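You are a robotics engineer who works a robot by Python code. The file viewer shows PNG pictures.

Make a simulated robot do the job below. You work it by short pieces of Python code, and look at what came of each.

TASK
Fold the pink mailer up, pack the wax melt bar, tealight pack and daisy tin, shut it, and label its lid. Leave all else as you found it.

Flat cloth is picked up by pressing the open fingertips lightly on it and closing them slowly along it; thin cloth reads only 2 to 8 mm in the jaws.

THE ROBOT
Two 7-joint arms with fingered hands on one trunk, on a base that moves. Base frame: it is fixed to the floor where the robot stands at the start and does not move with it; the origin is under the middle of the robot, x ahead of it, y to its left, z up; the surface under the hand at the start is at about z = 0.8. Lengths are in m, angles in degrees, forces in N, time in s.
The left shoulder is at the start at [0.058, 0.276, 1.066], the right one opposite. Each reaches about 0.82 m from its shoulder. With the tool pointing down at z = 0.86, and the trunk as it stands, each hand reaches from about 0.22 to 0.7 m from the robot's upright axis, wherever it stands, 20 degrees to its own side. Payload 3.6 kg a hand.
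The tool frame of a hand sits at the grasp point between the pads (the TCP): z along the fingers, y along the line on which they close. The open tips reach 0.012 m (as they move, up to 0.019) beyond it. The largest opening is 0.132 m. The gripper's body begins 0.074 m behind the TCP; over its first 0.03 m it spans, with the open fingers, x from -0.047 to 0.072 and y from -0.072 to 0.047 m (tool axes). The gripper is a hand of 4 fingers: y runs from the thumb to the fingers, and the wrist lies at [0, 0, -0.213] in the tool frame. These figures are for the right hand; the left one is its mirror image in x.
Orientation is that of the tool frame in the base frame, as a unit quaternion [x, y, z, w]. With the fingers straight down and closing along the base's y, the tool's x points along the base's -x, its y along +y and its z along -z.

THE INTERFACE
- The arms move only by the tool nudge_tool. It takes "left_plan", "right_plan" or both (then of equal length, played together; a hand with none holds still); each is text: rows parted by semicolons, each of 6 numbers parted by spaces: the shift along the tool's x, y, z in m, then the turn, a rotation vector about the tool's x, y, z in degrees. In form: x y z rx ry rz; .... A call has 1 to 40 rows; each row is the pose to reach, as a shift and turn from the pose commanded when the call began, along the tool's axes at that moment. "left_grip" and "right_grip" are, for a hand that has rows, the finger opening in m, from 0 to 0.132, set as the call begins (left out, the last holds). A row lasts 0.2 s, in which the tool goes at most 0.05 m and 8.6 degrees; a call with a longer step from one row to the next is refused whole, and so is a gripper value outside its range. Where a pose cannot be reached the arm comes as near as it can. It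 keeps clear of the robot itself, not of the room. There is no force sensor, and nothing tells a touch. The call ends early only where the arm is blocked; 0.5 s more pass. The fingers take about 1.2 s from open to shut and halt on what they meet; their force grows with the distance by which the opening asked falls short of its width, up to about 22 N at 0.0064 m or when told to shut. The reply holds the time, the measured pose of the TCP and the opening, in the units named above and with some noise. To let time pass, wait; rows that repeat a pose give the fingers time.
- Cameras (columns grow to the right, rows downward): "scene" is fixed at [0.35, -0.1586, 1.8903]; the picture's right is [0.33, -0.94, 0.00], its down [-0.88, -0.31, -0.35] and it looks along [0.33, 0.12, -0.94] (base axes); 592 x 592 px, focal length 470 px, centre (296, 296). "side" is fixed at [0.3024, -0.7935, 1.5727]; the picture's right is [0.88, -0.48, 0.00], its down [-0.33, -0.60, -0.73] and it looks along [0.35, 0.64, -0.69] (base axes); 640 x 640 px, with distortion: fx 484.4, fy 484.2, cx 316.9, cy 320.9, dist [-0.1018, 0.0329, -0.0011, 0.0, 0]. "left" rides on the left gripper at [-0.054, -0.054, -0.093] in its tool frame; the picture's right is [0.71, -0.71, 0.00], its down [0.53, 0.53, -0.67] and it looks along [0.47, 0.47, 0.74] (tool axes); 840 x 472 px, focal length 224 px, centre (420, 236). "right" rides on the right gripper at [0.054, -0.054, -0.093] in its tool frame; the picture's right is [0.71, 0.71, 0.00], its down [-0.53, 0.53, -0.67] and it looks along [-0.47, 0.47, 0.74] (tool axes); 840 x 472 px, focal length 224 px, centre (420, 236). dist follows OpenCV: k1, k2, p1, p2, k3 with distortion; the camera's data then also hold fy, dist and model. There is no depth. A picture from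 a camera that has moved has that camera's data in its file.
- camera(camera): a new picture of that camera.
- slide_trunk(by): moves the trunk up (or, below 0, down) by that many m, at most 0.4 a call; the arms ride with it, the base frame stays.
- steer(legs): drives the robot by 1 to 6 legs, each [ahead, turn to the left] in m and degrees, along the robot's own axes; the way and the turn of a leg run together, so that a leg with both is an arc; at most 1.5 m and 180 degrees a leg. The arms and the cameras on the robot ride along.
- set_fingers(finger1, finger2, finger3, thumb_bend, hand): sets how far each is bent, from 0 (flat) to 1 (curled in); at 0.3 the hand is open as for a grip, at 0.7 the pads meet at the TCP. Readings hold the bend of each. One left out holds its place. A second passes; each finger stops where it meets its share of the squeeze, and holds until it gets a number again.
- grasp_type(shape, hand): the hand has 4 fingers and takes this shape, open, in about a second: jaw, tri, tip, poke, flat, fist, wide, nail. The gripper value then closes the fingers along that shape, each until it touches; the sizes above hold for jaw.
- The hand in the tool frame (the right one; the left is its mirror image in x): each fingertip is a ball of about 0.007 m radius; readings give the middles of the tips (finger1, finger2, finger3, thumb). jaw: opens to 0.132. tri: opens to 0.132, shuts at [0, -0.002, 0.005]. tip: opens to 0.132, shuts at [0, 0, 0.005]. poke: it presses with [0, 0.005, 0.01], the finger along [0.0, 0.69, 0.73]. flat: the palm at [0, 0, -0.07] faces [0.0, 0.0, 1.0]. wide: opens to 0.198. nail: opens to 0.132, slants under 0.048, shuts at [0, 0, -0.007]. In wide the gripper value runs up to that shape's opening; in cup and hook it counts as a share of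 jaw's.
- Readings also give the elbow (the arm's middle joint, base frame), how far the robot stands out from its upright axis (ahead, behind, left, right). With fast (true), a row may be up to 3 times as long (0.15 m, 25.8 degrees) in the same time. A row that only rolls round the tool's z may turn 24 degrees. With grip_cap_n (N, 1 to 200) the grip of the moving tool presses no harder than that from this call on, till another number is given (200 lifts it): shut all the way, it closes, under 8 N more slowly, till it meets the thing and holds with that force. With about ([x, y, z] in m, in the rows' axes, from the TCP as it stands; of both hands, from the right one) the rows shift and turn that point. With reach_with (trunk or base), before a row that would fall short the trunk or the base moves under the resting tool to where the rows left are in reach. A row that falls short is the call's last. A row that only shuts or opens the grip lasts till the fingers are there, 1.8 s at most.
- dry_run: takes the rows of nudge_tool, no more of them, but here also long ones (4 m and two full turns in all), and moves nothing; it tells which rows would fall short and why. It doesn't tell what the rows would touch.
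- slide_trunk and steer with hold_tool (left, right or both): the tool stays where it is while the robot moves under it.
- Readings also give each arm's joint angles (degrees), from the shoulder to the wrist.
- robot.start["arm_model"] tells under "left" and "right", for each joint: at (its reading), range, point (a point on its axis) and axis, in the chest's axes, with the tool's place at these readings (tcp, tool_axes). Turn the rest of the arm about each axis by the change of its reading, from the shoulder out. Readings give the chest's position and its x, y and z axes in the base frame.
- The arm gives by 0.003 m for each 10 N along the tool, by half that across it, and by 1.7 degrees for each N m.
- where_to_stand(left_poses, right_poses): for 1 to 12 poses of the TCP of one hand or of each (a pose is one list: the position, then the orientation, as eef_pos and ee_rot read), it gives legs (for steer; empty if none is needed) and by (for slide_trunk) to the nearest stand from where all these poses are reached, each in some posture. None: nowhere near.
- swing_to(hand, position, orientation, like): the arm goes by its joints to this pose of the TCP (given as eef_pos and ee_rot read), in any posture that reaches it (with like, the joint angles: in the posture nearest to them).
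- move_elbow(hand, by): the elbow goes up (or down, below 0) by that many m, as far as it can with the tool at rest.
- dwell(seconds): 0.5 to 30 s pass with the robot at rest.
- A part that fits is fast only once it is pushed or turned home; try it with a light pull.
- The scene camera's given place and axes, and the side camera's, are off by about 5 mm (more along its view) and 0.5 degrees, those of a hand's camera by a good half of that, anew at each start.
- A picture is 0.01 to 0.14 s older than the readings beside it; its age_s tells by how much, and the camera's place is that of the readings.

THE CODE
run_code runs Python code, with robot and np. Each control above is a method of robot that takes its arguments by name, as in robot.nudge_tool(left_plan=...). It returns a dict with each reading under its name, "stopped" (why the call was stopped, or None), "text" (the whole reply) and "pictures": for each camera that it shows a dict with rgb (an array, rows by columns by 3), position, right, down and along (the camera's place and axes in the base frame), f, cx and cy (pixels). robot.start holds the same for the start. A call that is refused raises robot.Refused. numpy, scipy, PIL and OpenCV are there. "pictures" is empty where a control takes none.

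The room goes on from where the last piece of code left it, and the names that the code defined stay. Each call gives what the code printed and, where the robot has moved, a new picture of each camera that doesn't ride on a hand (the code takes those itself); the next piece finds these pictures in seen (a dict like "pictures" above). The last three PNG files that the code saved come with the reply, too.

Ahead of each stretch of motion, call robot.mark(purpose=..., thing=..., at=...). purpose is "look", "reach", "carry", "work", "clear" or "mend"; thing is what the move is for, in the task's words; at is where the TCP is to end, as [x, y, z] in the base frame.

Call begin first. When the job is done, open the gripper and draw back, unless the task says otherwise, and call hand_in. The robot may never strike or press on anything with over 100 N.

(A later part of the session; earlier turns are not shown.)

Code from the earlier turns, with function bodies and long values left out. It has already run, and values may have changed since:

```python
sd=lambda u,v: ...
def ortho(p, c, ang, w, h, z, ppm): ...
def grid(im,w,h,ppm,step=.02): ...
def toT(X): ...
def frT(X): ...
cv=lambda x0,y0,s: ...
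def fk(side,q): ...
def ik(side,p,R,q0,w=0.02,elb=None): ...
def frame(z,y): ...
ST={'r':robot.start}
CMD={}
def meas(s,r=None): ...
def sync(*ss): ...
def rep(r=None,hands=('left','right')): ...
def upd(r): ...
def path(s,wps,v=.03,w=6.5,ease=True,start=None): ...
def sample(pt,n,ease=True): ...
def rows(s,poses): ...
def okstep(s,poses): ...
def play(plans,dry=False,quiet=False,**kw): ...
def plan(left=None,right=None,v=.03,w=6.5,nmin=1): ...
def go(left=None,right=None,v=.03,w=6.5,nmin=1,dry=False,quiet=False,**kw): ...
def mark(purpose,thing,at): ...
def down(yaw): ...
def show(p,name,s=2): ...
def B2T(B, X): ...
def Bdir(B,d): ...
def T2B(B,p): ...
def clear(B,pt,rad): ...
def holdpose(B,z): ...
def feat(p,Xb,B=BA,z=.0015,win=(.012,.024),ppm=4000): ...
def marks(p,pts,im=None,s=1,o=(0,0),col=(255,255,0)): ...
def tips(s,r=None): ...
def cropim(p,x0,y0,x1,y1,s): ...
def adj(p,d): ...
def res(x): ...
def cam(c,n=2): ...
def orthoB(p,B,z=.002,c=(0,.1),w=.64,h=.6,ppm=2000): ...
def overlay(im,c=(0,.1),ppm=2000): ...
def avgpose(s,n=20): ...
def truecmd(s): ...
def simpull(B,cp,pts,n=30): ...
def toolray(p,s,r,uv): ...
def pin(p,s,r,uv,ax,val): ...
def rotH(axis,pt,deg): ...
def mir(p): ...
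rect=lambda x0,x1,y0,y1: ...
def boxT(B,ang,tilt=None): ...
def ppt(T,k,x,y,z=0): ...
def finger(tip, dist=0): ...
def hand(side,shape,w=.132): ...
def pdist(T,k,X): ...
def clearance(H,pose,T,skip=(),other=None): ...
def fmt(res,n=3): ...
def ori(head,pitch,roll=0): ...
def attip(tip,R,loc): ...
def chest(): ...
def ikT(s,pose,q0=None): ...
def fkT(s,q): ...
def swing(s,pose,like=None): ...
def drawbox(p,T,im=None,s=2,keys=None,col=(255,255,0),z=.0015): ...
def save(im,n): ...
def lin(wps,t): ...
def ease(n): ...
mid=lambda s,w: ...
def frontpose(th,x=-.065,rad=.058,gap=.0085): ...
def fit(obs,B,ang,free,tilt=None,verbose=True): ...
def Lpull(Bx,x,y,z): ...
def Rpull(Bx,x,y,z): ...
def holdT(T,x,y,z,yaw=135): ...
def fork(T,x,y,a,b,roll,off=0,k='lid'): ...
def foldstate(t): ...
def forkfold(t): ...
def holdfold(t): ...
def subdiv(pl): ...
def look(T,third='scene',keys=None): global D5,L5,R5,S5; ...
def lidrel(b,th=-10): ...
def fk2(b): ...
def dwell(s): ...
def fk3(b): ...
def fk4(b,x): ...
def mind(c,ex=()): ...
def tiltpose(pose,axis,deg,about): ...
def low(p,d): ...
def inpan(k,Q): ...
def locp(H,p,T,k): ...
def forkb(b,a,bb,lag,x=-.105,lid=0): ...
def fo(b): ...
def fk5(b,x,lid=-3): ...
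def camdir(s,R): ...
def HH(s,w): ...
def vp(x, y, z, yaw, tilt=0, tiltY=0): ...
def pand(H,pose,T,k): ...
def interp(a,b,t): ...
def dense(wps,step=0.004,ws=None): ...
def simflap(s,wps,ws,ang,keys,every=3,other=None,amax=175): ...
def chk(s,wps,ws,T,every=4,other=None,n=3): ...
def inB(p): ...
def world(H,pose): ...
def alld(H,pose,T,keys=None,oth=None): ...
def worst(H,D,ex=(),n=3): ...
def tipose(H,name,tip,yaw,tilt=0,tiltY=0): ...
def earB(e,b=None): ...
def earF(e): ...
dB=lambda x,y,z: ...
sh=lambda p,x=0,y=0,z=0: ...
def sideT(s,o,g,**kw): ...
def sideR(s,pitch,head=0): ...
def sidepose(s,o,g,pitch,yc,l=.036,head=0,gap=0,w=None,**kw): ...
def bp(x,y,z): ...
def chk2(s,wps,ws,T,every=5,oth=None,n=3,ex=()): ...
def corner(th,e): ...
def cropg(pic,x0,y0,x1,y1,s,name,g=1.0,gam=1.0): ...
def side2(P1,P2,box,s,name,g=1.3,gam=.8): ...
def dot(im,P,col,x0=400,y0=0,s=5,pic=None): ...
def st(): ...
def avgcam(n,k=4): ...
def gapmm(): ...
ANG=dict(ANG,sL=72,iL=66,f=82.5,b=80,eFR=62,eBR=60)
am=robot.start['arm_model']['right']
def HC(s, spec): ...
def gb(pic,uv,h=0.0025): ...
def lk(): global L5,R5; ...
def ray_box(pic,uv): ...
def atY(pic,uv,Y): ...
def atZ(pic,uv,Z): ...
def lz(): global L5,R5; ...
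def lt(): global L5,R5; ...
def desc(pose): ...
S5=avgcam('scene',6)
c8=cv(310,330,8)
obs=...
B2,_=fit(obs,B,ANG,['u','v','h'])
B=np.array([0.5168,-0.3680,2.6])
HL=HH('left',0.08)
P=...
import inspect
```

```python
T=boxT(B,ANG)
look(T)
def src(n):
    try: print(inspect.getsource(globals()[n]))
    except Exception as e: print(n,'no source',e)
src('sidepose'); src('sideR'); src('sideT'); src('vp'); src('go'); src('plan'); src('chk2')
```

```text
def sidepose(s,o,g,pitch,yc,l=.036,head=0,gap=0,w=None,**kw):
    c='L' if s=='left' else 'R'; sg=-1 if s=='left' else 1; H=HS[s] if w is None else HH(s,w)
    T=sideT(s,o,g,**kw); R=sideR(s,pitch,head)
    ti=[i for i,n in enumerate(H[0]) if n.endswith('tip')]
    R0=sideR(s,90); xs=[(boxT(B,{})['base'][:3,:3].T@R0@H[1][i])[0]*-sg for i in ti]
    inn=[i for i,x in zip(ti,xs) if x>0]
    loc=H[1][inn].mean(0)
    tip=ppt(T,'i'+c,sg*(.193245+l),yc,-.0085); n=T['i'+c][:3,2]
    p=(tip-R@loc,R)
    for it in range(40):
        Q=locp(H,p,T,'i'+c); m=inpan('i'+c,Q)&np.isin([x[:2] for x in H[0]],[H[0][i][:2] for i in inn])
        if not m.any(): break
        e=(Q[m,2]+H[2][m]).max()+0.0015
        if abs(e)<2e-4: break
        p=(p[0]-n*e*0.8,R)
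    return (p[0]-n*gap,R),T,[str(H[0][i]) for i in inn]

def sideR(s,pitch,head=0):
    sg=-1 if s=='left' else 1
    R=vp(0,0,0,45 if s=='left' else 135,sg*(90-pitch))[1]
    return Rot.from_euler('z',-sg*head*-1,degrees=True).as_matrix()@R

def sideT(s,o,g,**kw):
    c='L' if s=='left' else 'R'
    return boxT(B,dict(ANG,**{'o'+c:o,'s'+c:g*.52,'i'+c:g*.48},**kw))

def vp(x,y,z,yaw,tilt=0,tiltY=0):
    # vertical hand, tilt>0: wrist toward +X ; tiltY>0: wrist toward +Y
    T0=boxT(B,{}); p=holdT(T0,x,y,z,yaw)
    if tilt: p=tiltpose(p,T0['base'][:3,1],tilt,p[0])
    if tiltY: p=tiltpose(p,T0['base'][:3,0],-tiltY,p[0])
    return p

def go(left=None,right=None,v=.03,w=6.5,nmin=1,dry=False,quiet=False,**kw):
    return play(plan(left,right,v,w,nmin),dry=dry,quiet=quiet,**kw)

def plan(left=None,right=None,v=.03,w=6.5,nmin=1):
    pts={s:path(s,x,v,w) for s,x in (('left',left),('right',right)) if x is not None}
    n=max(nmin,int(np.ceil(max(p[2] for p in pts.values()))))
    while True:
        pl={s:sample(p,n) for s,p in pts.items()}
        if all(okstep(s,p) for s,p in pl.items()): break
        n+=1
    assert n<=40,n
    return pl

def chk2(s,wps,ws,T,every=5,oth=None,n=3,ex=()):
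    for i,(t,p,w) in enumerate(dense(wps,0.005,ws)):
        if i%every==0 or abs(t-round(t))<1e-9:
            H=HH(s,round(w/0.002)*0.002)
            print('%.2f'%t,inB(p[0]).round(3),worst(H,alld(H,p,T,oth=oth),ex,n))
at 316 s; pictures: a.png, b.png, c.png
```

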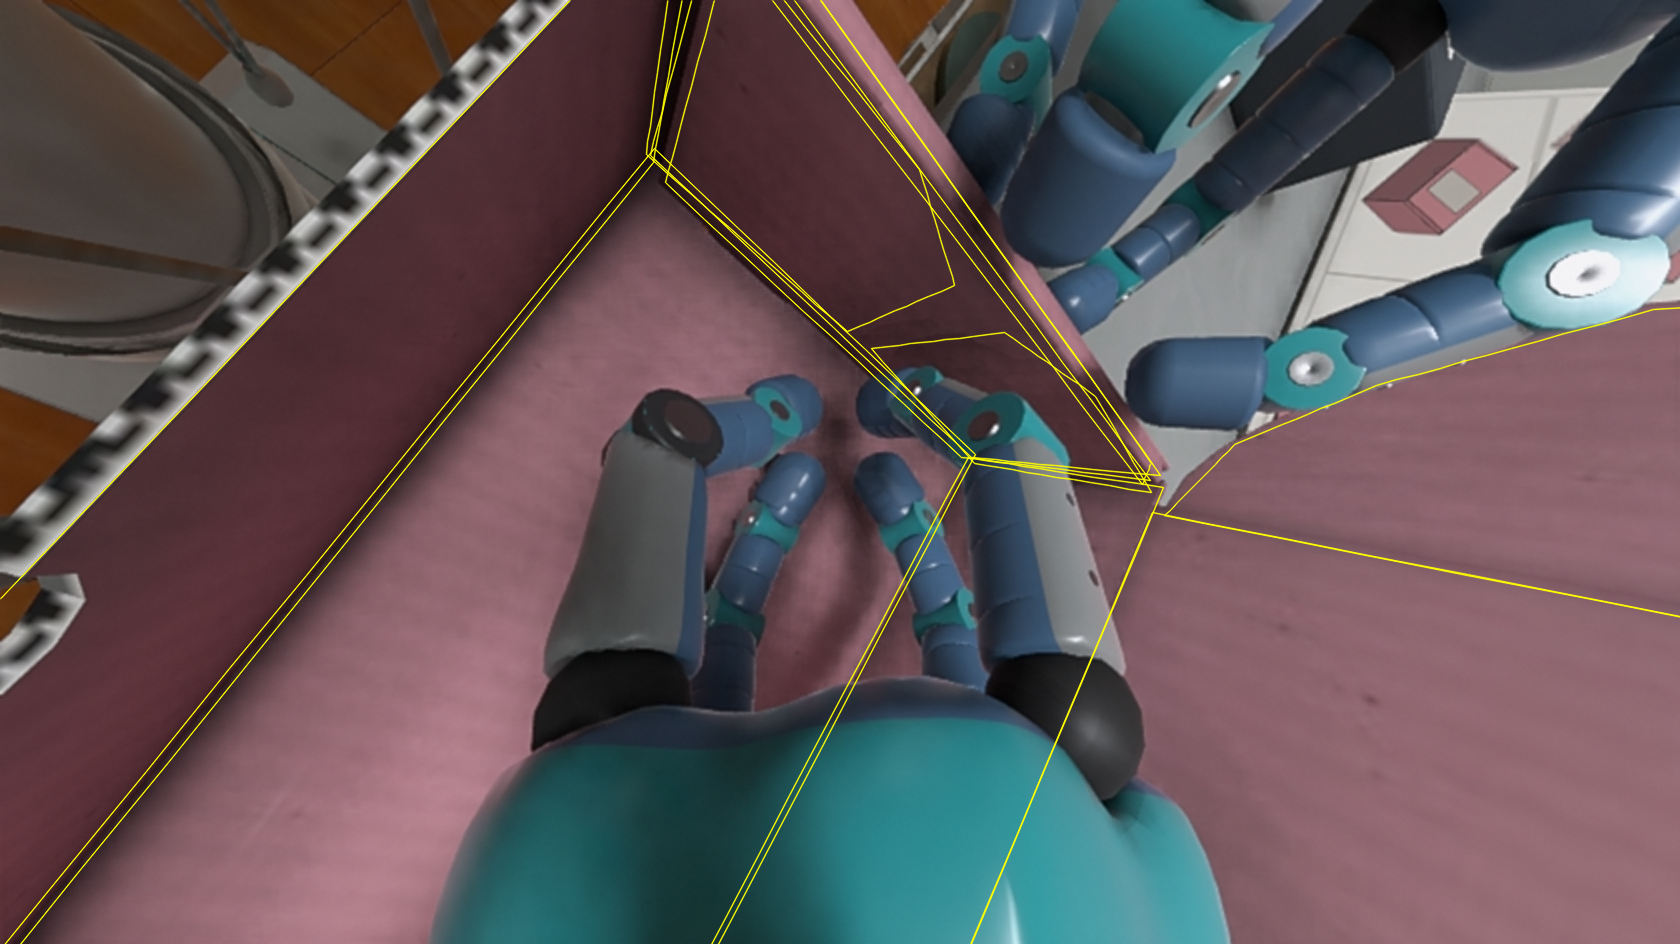

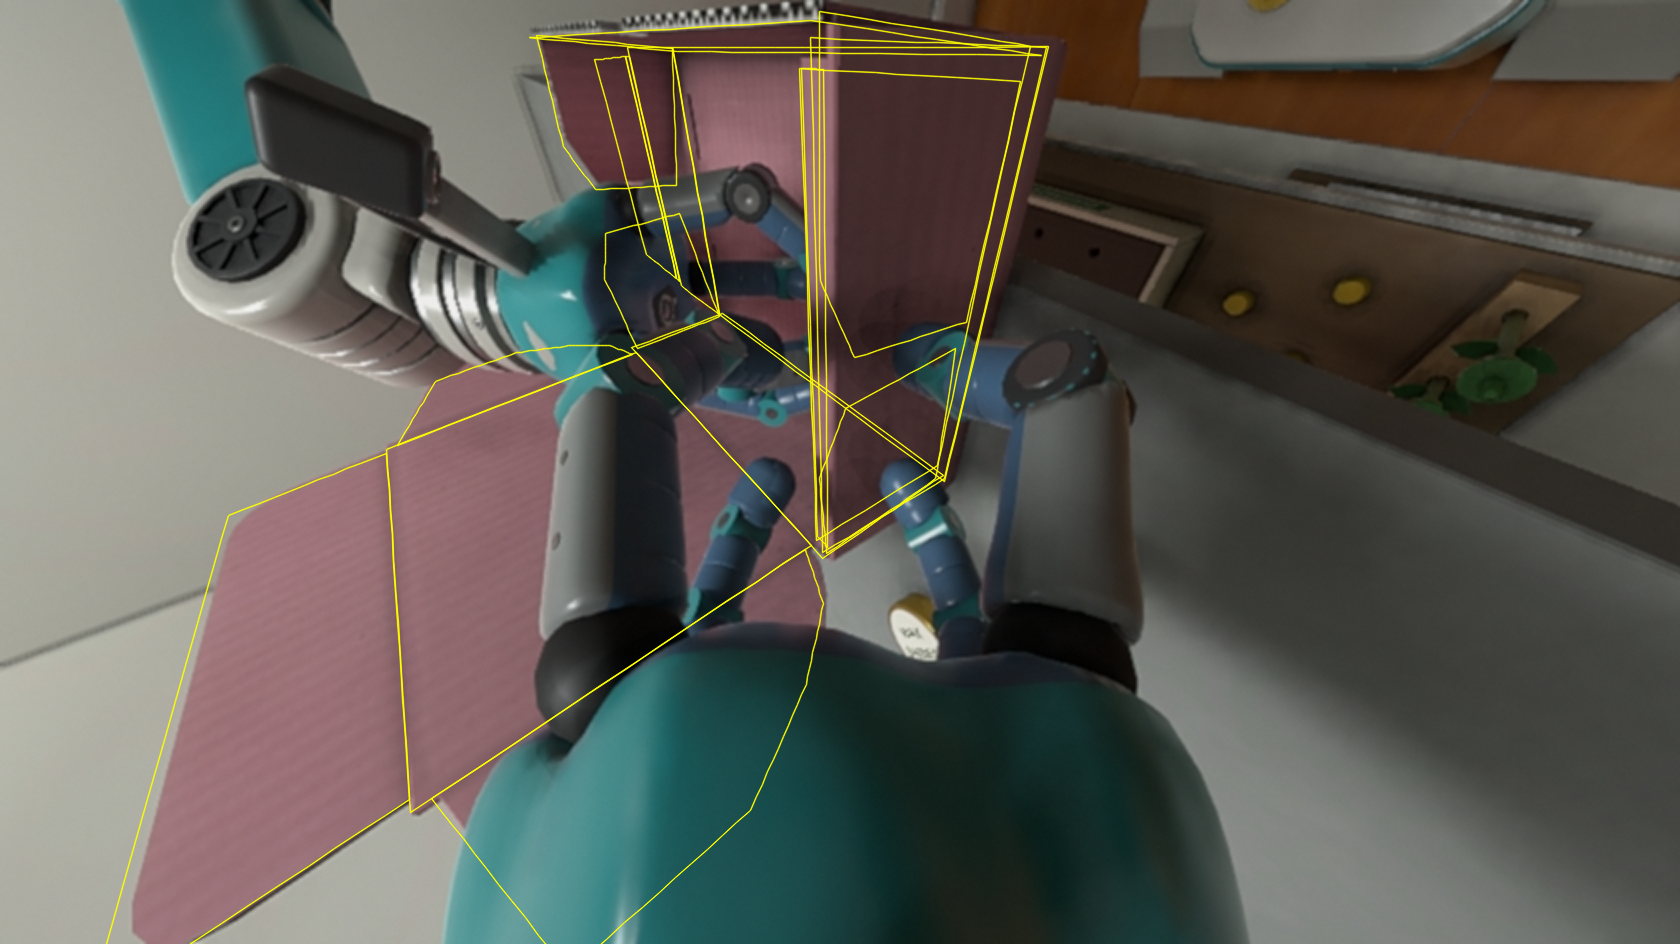

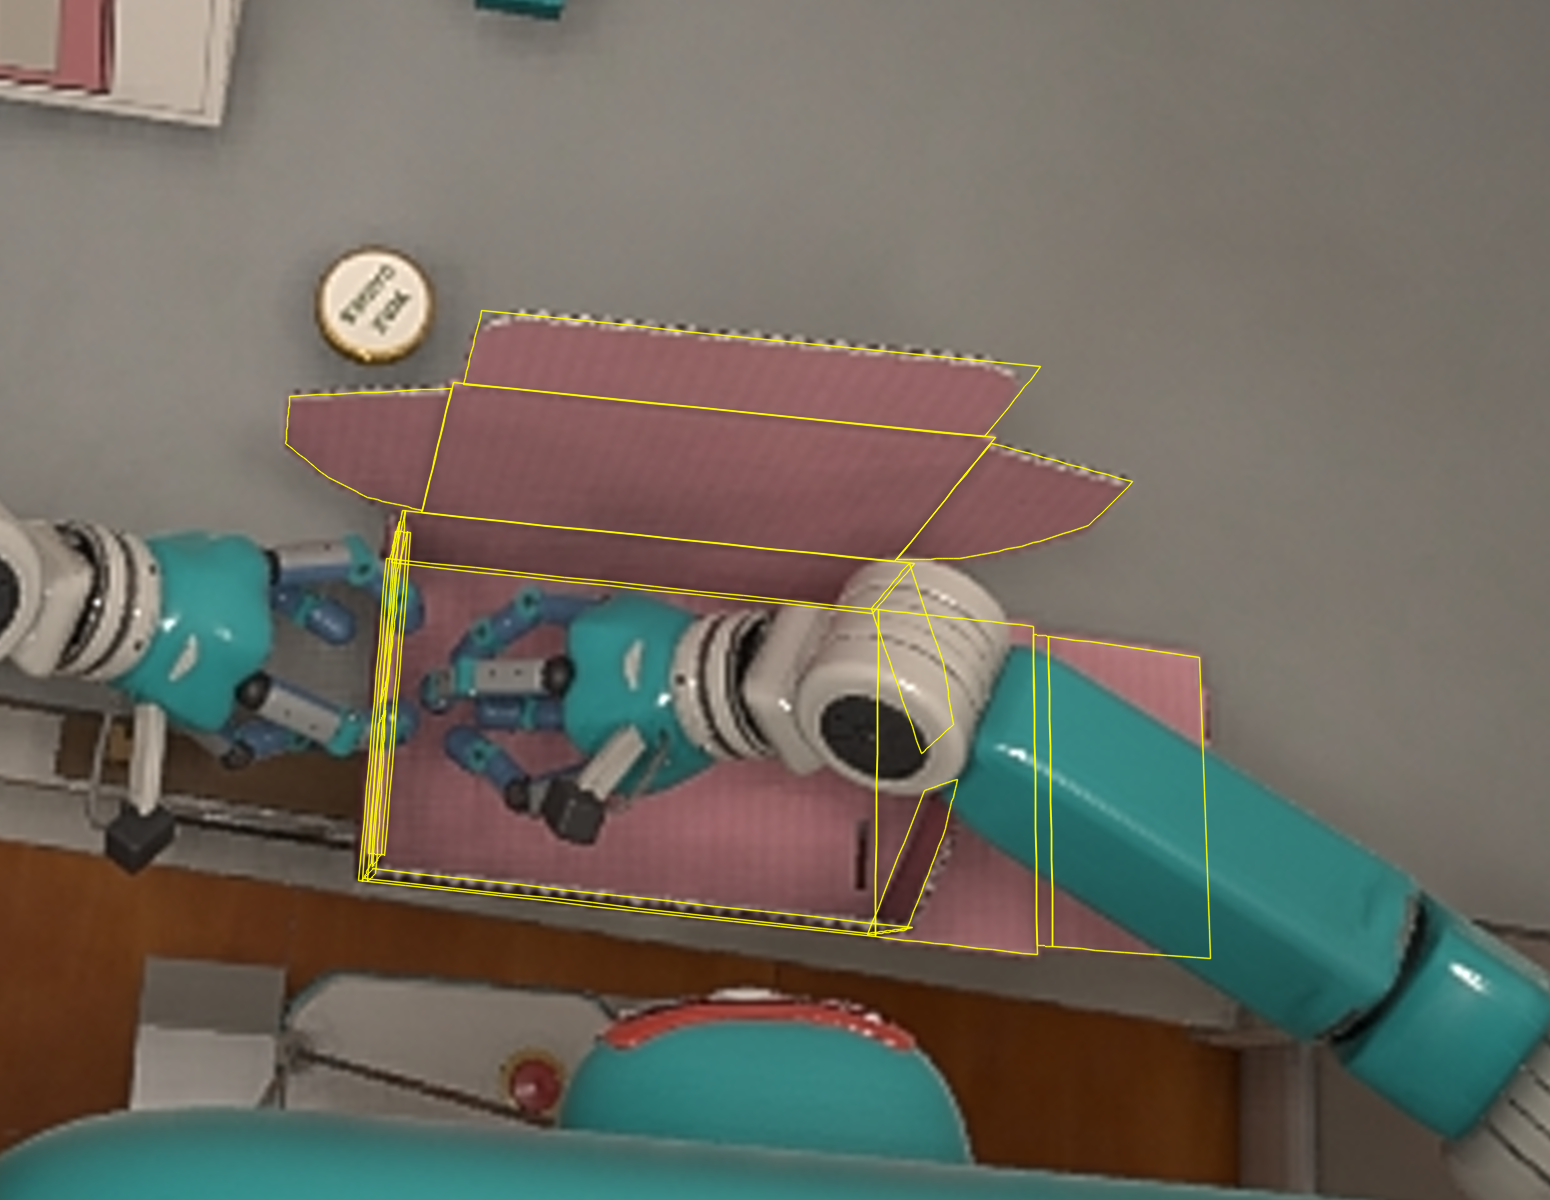

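```python
T=boxT(B,ANG)
Hr=HH('right',0.018)
def touch_h(H,x,y,yaw,tilt,key,T,h0=0.05,tiltY=0):
    h=h0
    for _ in range(30):
        d=alld(H,vp(x,y,h,yaw,tilt,tiltY),T,keys=[key])[key].min()
        if abs(d)<5e-5: break
        h-=d
    return h
hR=touch_h(Hr,0.225,0.0,135,50,'iR',T); print('hR',hR)
WRx=[vp(-.035,.004,.075,90,44),vp(.005,.002,.103,92,42),vp(.06,0,.120,102,43),vp(.125,0,.114,116,45),vp(.195,0,.075,130,48),vp(.222,0,.035,135,50),vp(.225,0,hR+.004,135,50)]
chk2('right',[CMD['right']]+WRx,[0.018]*8,T,every=6)
q=None
for p in WRx:
    q,e,el=ikT('right',p,q); print(np.round(q),round(e,4),el.round(2))
WLx=[vp(-.135,.005,.108,45,-52),vp(-.105,.004,.140,45,-50),vp(-.03,.003,.140,45,-47),vp(.06,.002,.125,45,-45),vp(.118,.002,.095,45,-45),vp(.130,.002,.065,45,-45),vp(.130,.002,.042,45,-45)]
print()
chk2('left',[CMD['left']]+WLx,[.045,.08,.08,.08,.08,.08,.08,.08],T,every=4)
q=None
for p in WLx:
    q,e,el=ikT('left',p,q); print(np.round(q),round(e,4),el.round(2))
```

```text
hR 0.021880741575147918
0.08 [-0.069  0.006  0.035] [(10, 'f3tip', 'base'), (13, 'f3tip', 'table'), (16, 'f1tip', 'iL')]
0.58 [-0.05   0.005  0.057] [(28, 'wrist', 'lid'), (28, 'wrist', 'wR'), (29, 'wrist', 'tuck')]
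1.00 [-0.035  0.004  0.075] [(30, 'wrist', 'lid'), (31, 'wrist', 'tuck'), (31, 'wrist', 'wR')]
1.10 [-0.031  0.004  0.078] [(31, 'wrist', 'lid'), (32, 'wrist', 'tuck'), (32, 'wrist', 'wR')]
1.70 [-0.007  0.003  0.095] [(36, 'f2p', 'lid'), (40, 'wrist', 'tuck'), (42, 'wrist', 'wR')]
2.00 [0.005 0.002 0.103] [(37, 'f2p', 'lid'), (46, 'wrist', 'tuck'), (47, 'palm', 'wR')]
2.25 [0.019 0.001 0.107] [(38, 'f2p', 'lid'), (42, 'palm', 'wR'), (51, 'palm', 'tuck')]
2.75 [0.046 0.    0.116] [(41, 'f2p', 'lid'), (41, 'palm', 'wR'), (49, 'palm', 'tuck')]
3.00 [ 0.06 -0.    0.12] [(42, 'f2p', 'lid'), (42, 'palm', 'wR'), (48, 'f3p', 'eBR')]
3.21 [ 0.074 -0.     0.119] [(43, 'f2p', 'lid'), (43, 'f3p', 'eBR'), (43, 'palm', 'wR')]
3.64 [0.102 0.    0.116] [(37, 'f3tip', 'eBR'), (41, 'thtip', 'eFR'), (43, 'palm', 'wR')]
4.00 [0.125 0.    0.114] [(29, 'f3tip', 'eBR'), (32, 'thtip', 'eFR'), (45, 'f2p', 'wR')]
4.06 [ 0.129 -0.     0.112] [(27, 'f3tip', 'eBR'), (30, 'thtip', 'eFR'), (45, 'f2p', 'wR')]
4.41 [0.154 0.    0.098] [(26, 'f3tip', 'eBR'), (26, 'thtip', 'eFR'), (46, 'f2p', 'wR')]
4.76 [0.179 0.    0.084] [(35, 'f1tip', 'eFR'), (35, 'f2tip', 'eBR'), (53, 'f2p', 'wR')]
5.00 [0.195 0.    0.075] [(43, 'f1tip', 'eFR'), (45, 'f2tip', 'eBR'), (53, 'f3tip', 'iR')]
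5.20 [0.2   0.    0.067] [(45, 'f3tip', 'iR'), (46, 'f1tip', 'eFR'), (46, 'f3tip', 'sR')]
5.80 [0.217 0.    0.043] [(21, 'f3tip', 'iR'), (24, 'f3tip', 'table'), (31, 'f3tip', 'sR')]
6.00 [ 0.222 -0.     0.035] [(13, 'f3tip', 'iR'), (16, 'f3tip', 'table'), (30, 'thtip', 'sR')]
7.00 [0.225 0.    0.026] [(4, 'f3tip', 'iR'), (7, 'f3tip', 'table'), (28, 'f1tip', 'sR')]
[ 22.  24. -53. 106.  53. -58.  59.] 0.0024 [ 0.39 -0.74  1.02]
[ 22.  31. -51. 115.  56. -63.  60.] 0.0013 [ 0.4  -0.77  1.03]
[ 20.  42. -47. 121.  64. -60.  46.] 0.0047 [ 0.39 -0.83  1.06]
[ 15.  52. -43. 120.  77. -54.  19.] 0.0097 [ 0.36 -0.87  1.09]
[  5.  56. -36. 110.  92. -53. -20.] 0.0133 [ 0.31 -0.89  1.09]
[  2.  52. -34. 100.  99. -55. -39.] 0.0068 [ 0.3  -0.88  1.08]
[  2.  52. -34.  98.  99. -55. -41.] 0.0008 [ 0.3  -0.88  1.07]

0.17 [-0.13   0.006  0.084] [(16, 'thtip', 'oL'), (17, 'f1tip', 'iL'), (17, 'f1tip', 'sL')]
0.83 [-0.134  0.005  0.103] [(26, 'thtip', 'oL'), (26, 'thtip', 'sL'), (28, 'f3tip', 'eBL')]
1.00 [-0.135  0.005  0.108] [(29, 'f3tip', 'oL'), (29, 'f3tip', 'sL'), (30, 'f3tip', 'eBL')]
1.33 [-0.125  0.005  0.119] [(23, 'f3tip', 'oL'), (23, 'f3tip', 'sL'), (25, 'f3tip', 'eBL')]
1.78 [-0.112  0.004  0.133] [(26, 'f3tip', 'oL'), (26, 'f3tip', 'sL'), (27, 'f3tip', 'eBL')]
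2.00 [-0.105  0.004  0.14 ] [(30, 'f3p', 'wL'), (31, 'f3tip', 'oL'), (31, 'f3tip', 'sL')]
2.12 [-0.096  0.004  0.14 ] [(30, 'f3p', 'wL'), (30, 'f3tip', 'iL'), (30, 'f3tip', 'oL')]
2.38 [-0.077  0.004  0.14 ] [(31, 'f3p', 'wL'), (32, 'f3tip', 'iL'), (32, 'f3tip', 'sL')]
2.62 [-0.058  0.003  0.14 ] [(31, 'f3p', 'wL'), (32, 'f3p', 'lid'), (42, 'f3tip', 'sL')]
2.88 [-0.039  0.003  0.14 ] [(31, 'f3p', 'lid'), (32, 'f3p', 'wL'), (43, 'palm', 'tuck')]
3.00 [-0.03   0.003  0.14 ] [(31, 'f3p', 'lid'), (35, 'f3p', 'wL'), (42, 'palm', 'tuck')]
3.11 [-0.021  0.003  0.138] [(31, 'f3p', 'lid'), (39, 'f3p', 'wL'), (42, 'palm', 'tuck')]
3.32 [-0.002  0.003  0.135] [(31, 'f3p', 'lid'), (43, 'palm', 'tuck'), (47, 'palm', 'wL')]
3.53 [0.017 0.002 0.132] [(31, 'f3p', 'lid'), (43, 'wrist', 'tuck'), (47, 'f3tip', 'b')]
3.74 [0.036 0.002 0.129] [(31, 'f3p', 'lid'), (38, 'wrist', 'tuck'), (46, 'f3tip', 'b')]
3.95 [0.055 0.002 0.126] [(31, 'f3p', 'lid'), (36, 'wrist', 'tuck'), (44, 'f3tip', 'b')]
4.00 [0.06  0.002 0.125] [(31, 'f3p', 'lid'), (36, 'wrist', 'tuck'), (44, 'f3tip', 'b')]
4.21 [0.072 0.002 0.119] [(30, 'f3p', 'lid'), (36, 'wrist', 'tuck'), (41, 'f3tip', 'b')]
4.50 [0.089 0.002 0.11 ] [(30, 'f3p', 'lid'), (35, 'wrist', 'tuck'), (37, 'f2p', 'wR')]
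4.79 [0.106 0.002 0.101] [(29, 'f3p', 'lid'), (31, 'f3tip', 'eBR'), (33, 'thtip', 'eFR')]
5.00 [0.118 0.002 0.095] [(19, 'f3tip', 'eBR'), (21, 'thtip', 'eFR'), (28, 'f3p', 'lid')]
5.14 [0.12  0.002 0.091] [(17, 'f3tip', 'eBR'), (19, 'thtip', 'eFR'), (28, 'f3p', 'lid')]
5.71 [0.127 0.002 0.074] [(10, 'f3tip', 'eBR'), (12, 'thtip', 'eFR'), (26, 'f3p', 'b')]
6.00 [0.13  0.002 0.065] [(7, 'f3tip', 'eBR'), (9, 'thtip', 'eFR'), (25, 'f3p', 'b')]
6.40 [0.13  0.002 0.056] [(7, 'f3tip', 'eBR'), (9, 'thtip', 'eFR'), (19, 'f3tip', 'base')]
7.00 [0.13  0.002 0.042] [(5, 'f3tip', 'base'), (6, 'f3tip', 'eBR'), (6, 'f3tip', 'oR')]
[ 20.  50. -49. 113.  87. -47. -10.] 0.0008 [0.31 0.14 1.09]
[ 24.  48. -50. 119.  79. -50.   4.] 0.0062 [0.33 0.13 1.09]
[ 29.  35. -54. 117.  64. -56.  18.] 0.0068 [0.37 0.07 1.06]
[ 34.  19. -60. 106.  53. -59.  26.] 0.0039 [ 0.4  -0.01  1.04]
[ 35.   9. -63.  93.  50. -55.  24.] 0.0022 [ 0.41 -0.07  1.03]
[ 34.   6. -65.  86.  50. -51.  21.] 0.0019 [ 0.4  -0.08  1.03]
[ 33.   6. -66.  82.  51. -47.  18.] 0.0017 [ 0.39 -0.09  1.02]
at 316 s; pictures: none, as the robot has not moved
```

```python
WRx=[vp(-.035,.004,.075,90,44),vp(.005,.002,.103,92,42),vp(.06,0,.118,102,43),vp(.125,0,.110,116,45),vp(.195,0,.072,130,48),vp(.222,0,.035,135,50),vp(.225,0,hR-.004,135,50)]
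WLx=[vp(-.133,.005,.105,45,-52),vp(-.105,.004,.134,45,-50),vp(-.03,.003,.135,45,-47),vp(.06,.002,.122,45,-45),vp(.118,.002,.097,45,-45),vp(.130,.002,.067,45,-45),vp(.130,.002,.042,45,-45)]
pl=plan(left=WLx,right=WRx,v=.032,w=6.5)
print(len(pl['left']))
Hl=HH('left',.08)
for a,b in zip(pl['left'],pl['right']):
    print(inB(a[0]).round(3),inB(b[0]).round(3),worst(Hl,alld(Hl,a,T,oth=(Hr,b)),n=2),round(alld(Hl,a,T,oth=(Hr,b))['other'].min()*1e3))
play(pl,dry=True)
```

```text
12
[-0.133  0.005  0.1  ] [-0.059  0.005  0.049] [(26, 'thtip', 'oL'), (26, 'thtip', 'sL')] 46
[-0.124  0.005  0.123] [-0.041  0.004  0.069] [(25, 'f3tip', 'oL'), (25, 'f3tip', 'sL')] 54
[-0.098  0.004  0.134] [-0.018  0.003  0.089] [(24, 'f3tip', 'oL'), (24, 'f3tip', 'sL')] 47
[-0.066  0.003  0.135] [0.012 0.002 0.106] [(30, 'f3p', 'wL'), (33, 'f3tip', 'iL')] 40
[-0.03   0.003  0.135] [0.047 0.    0.117] [(31, 'f3p', 'lid'), (34, 'f3p', 'wL')] 38
[0.005 0.003 0.133] [ 0.083 -0.     0.117] [(31, 'f3p', 'lid'), (38, 'f1tip', 'other')] 38
[0.04  0.002 0.126] [ 0.118 -0.     0.111] [(31, 'f3p', 'lid'), (37, 'wrist', 'tuck')] 38
[0.073 0.002 0.119] [0.152 0.    0.101] [(30, 'f3p', 'lid'), (36, 'wrist', 'tuck')] 39
[0.106 0.002 0.106] [ 0.182 -0.     0.082] [(29, 'f3p', 'lid'), (32, 'f3tip', 'eBR')] 39
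[0.124 0.002 0.088] [0.205 0.    0.062] [(13, 'f3tip', 'eBR'), (15, 'thtip', 'eFR')] 46
[0.13  0.002 0.063] [0.221 0.    0.039] [(7, 'f3tip', 'eBR'), (9, 'thtip', 'eFR')] 54
[0.13  0.002 0.042] [0.225 0.    0.018] [(5, 'f3tip', 'base'), (6, 'f3tip', 'eBR')] 58
dry: every row is in reach
left fingertips at the last pose, as now bent (base frame): [[0.59, -0.417, 0.852], [0.63, -0.407, 0.853], [0.623, -0.379, 0.824], [0.583, -0.388, 0.824]]
right fingertips at the last pose, as now bent (base frame): [[0.613, -0.478, 0.822], [0.635, -0.473, 0.822], [0.638, -0.487, 0.806], [0.616, -0.492, 0.804]]
at 316 s; pictures: scene, side
```

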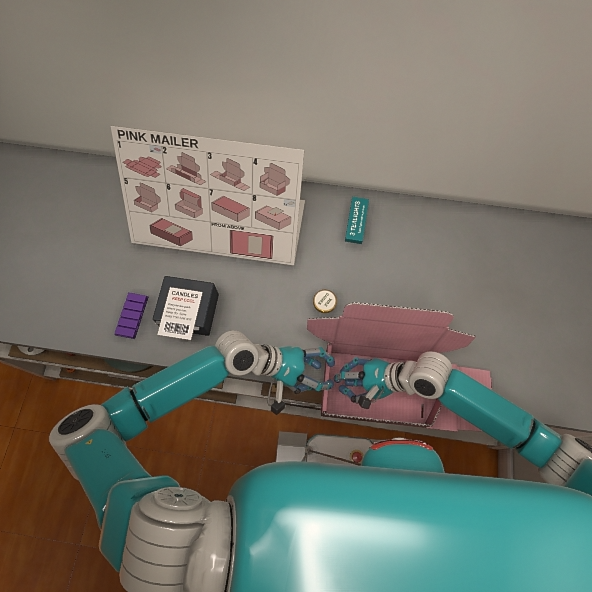

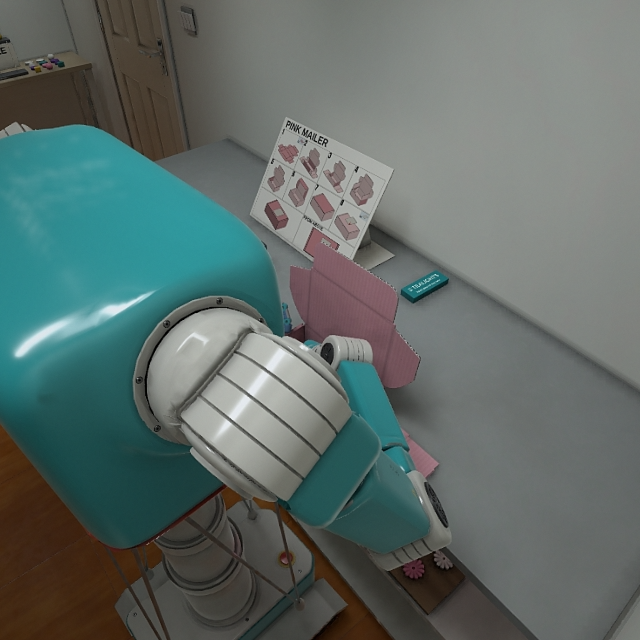

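```python
mark('reach','right ears of the pink mailer',WLx[-1][0])
pl=plan(left=WLx,right=WRx,v=.032,w=6.5,nmin=15)
r=play(pl,left_grip=0.08)
st()
look(T)
```

```text
TEXT ["left joints allow a turn about the tool's z of: [350.0, -90.0]", "right joints allow a turn about the tool's z of: [250.0, -130.0]"]
left p [ 0.5236 -0.4979  0.8413] err mm [-1.1 -0.1 -0.7] rot err [-0.1  0.1 -0.2] w 0.0792 q [34.0, 5.9, -66.8, 82.3, 51.1, -46.7, 18.8] elbow [ 0.399 -0.086  1.024]
right p [ 0.5286 -0.5929  0.8198] err mm [ 1.6 -0.1  1.9] rot err [ 0.3 -0.1  0.1] w 0.0172 q [5.5, 54.7, -40.3, 96.4, 104.3, -50.3, -43.7] elbow [ 0.314 -0.889  1.091]
R [0.2252 0.0016 0.0198] f1 [ 0.2128 -0.0092  0.0244]  L [0.13   0.0009 0.0413] [array([ 0.1561, -0.0318,  0.0604]), array([0.1583, 0.0332, 0.0606]), array([0.1098, 0.0336, 0.0147])]
at 319 s; pictures: scene, side, a.png, b.png, c.png
```

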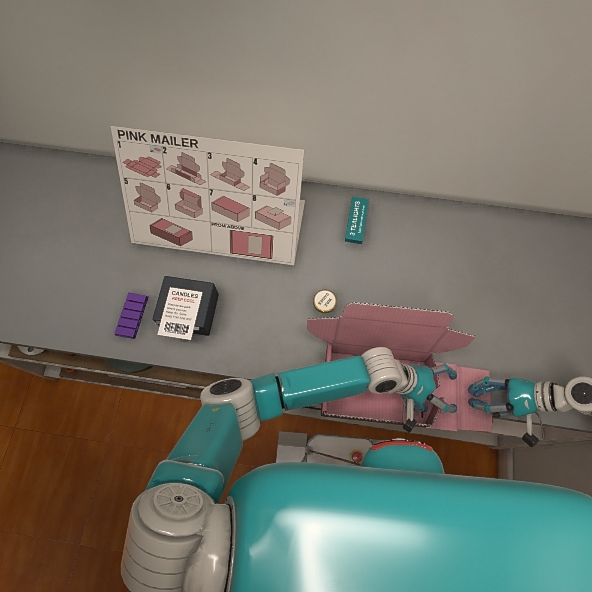

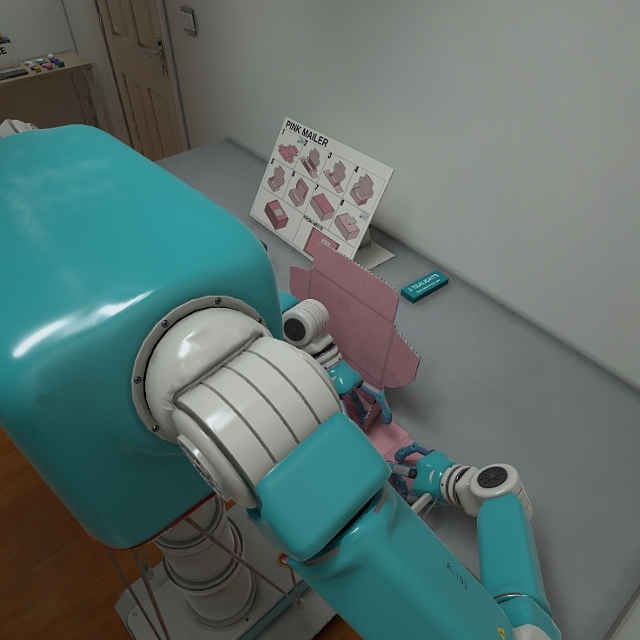

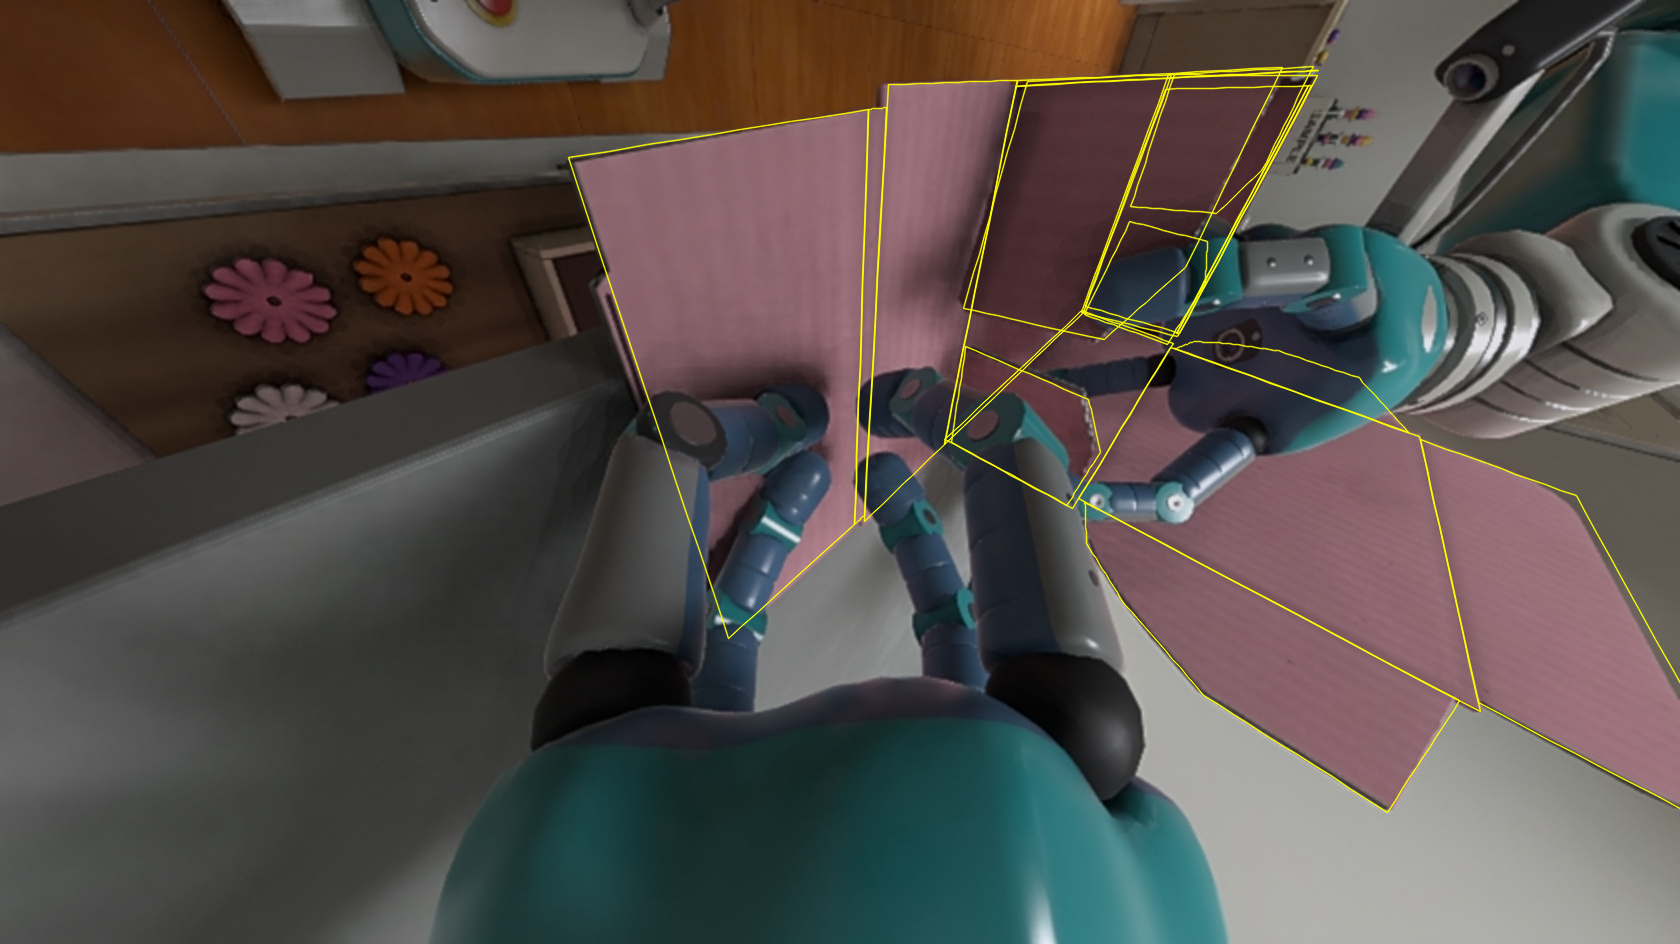

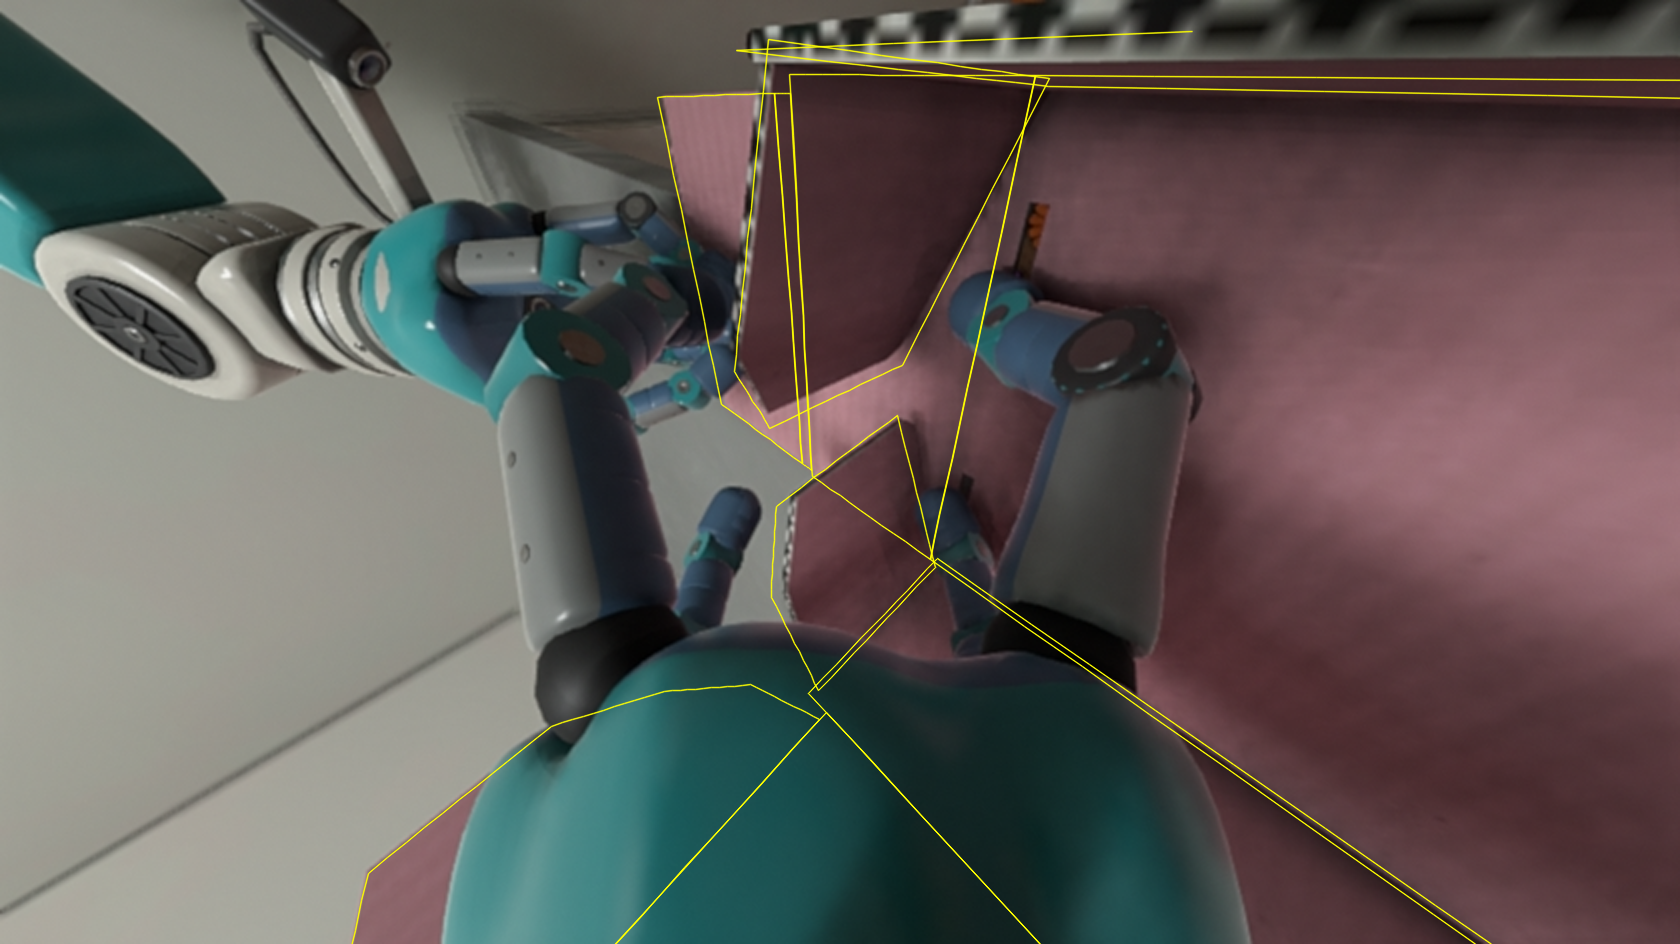

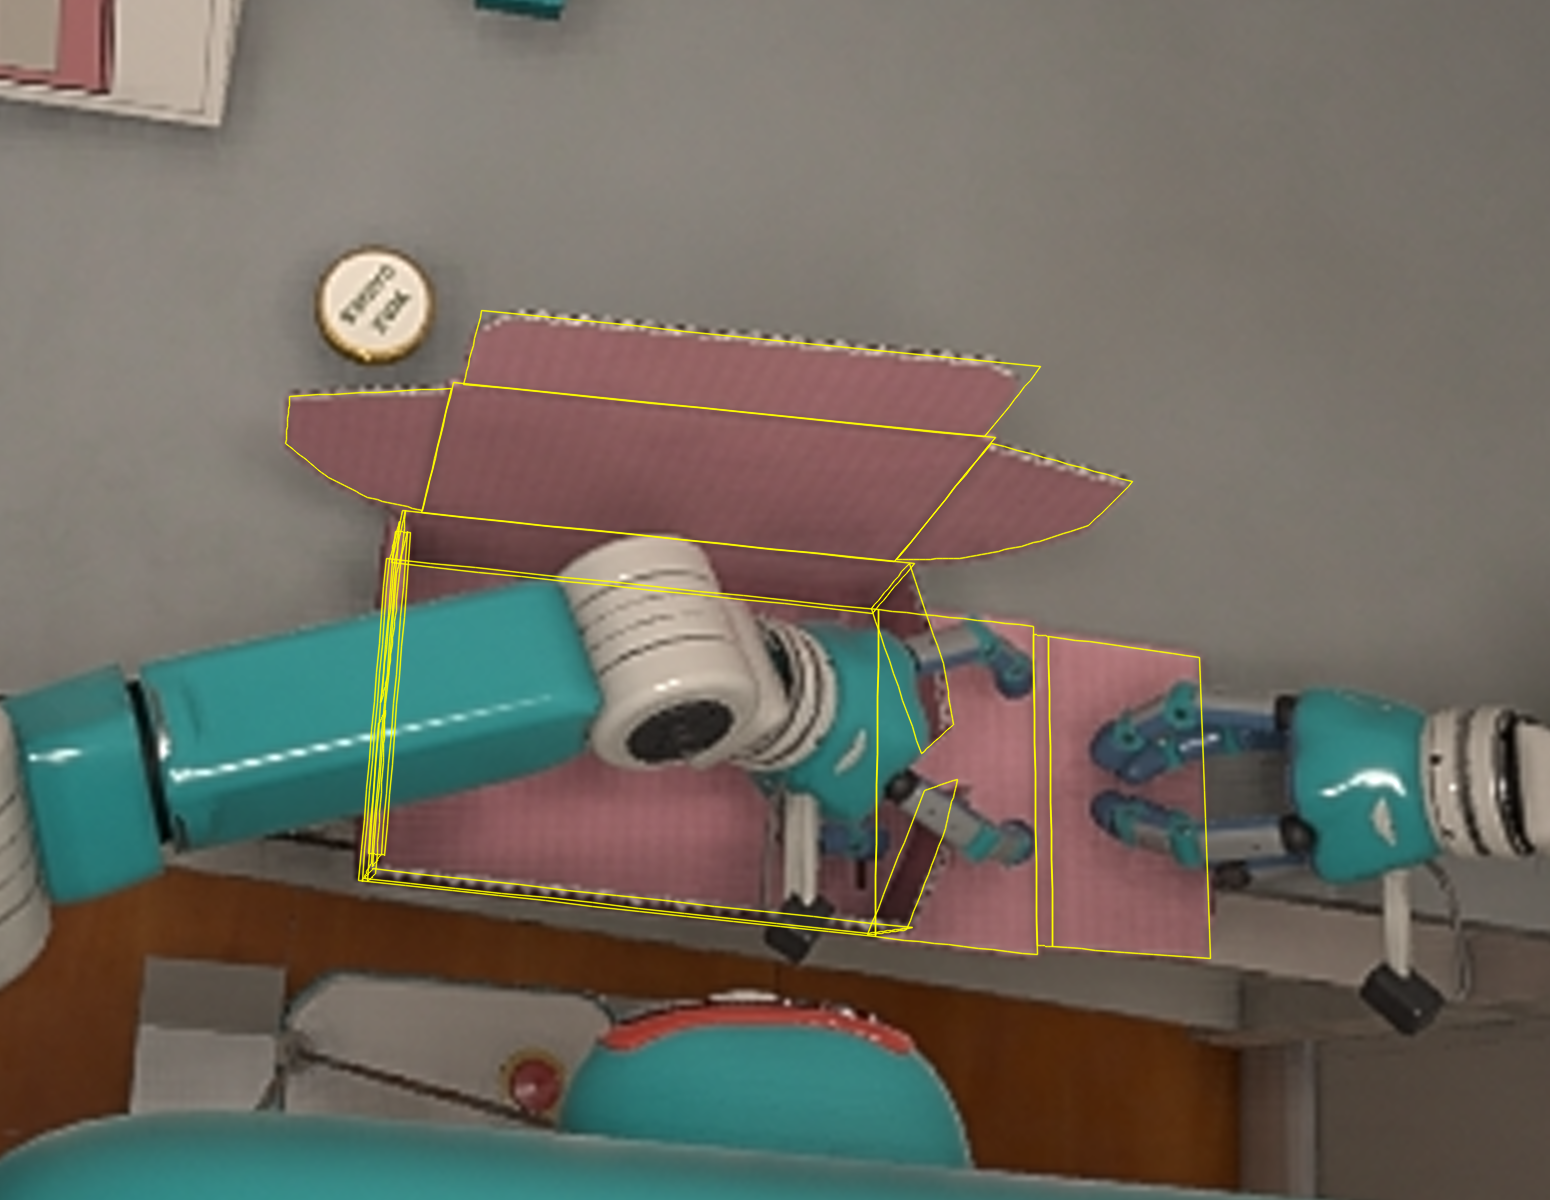

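```python
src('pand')
a=simflap('left',[CMD['left'],vp(.125,.002,.039,45,-45),vp(.09,.002,.038,45,-45)],[.08,.08,.08],ANG,['eFR','eBR'],every=1)
```

```text
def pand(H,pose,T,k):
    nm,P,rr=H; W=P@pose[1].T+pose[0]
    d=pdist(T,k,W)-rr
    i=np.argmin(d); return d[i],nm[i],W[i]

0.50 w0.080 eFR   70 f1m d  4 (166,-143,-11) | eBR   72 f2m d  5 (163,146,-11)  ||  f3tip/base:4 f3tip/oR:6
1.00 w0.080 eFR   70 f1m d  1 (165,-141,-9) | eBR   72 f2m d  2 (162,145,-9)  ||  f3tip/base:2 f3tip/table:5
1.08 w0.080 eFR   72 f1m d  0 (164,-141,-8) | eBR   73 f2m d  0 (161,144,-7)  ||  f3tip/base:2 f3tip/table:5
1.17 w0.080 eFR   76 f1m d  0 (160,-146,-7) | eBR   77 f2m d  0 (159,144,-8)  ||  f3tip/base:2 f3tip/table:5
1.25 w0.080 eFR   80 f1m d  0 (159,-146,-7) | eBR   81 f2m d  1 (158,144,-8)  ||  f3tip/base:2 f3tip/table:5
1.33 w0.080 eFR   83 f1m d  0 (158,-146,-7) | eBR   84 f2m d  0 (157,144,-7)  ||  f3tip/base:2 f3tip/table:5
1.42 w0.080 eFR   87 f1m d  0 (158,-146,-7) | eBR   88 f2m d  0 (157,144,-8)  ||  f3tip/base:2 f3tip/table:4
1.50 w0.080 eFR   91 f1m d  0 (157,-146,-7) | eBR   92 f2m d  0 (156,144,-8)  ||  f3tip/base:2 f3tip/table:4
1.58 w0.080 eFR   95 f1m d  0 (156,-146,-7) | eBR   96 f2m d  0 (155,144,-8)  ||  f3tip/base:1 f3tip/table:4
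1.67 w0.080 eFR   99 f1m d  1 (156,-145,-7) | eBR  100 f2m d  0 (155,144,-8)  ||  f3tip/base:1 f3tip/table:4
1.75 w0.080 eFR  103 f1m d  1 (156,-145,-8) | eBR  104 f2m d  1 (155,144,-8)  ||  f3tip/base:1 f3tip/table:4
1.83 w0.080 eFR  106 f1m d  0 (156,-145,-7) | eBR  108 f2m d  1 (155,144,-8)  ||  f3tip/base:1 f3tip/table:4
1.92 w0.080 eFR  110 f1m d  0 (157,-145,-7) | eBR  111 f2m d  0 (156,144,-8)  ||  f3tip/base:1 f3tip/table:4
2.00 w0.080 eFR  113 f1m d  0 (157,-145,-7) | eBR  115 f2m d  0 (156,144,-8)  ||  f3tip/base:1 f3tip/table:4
at 319 s; pictures: none, as the robot has not moved
```

```python
p1=vp(.114,.002,.0385,45,-45)
mark('work','right ears of the pink mailer',p1[0])
r=go(left=[vp(.126,.002,.039,45,-45),p1],v=.006)
st()
T=boxT(B,dict(ANG,eFR=86,eBR=87))
look(T)
```

```text
TEXT ["left joints allow a turn about the tool's z of: [350.0, -110.0]"]
left p [ 0.522  -0.4817  0.8383] err mm [-2.   0.1 -0.2] rot err [-0.   0.1 -0.1] w 0.0791 q [33.1, 8.4, -66.7, 84.6, 51.7, -46.6, 18.2] elbow [ 0.397 -0.073  1.024]
R [0.2253 0.0017 0.0197] f1 [ 0.2129 -0.0091  0.0242]  L [ 0.1138 -0.      0.0383] [array([ 0.1399, -0.0327,  0.0573]), array([0.142 , 0.0323, 0.0577]), array([0.0935, 0.0326, 0.0118])]
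at 320 s; pictures: scene, side, a.png, b.png, c.png
```

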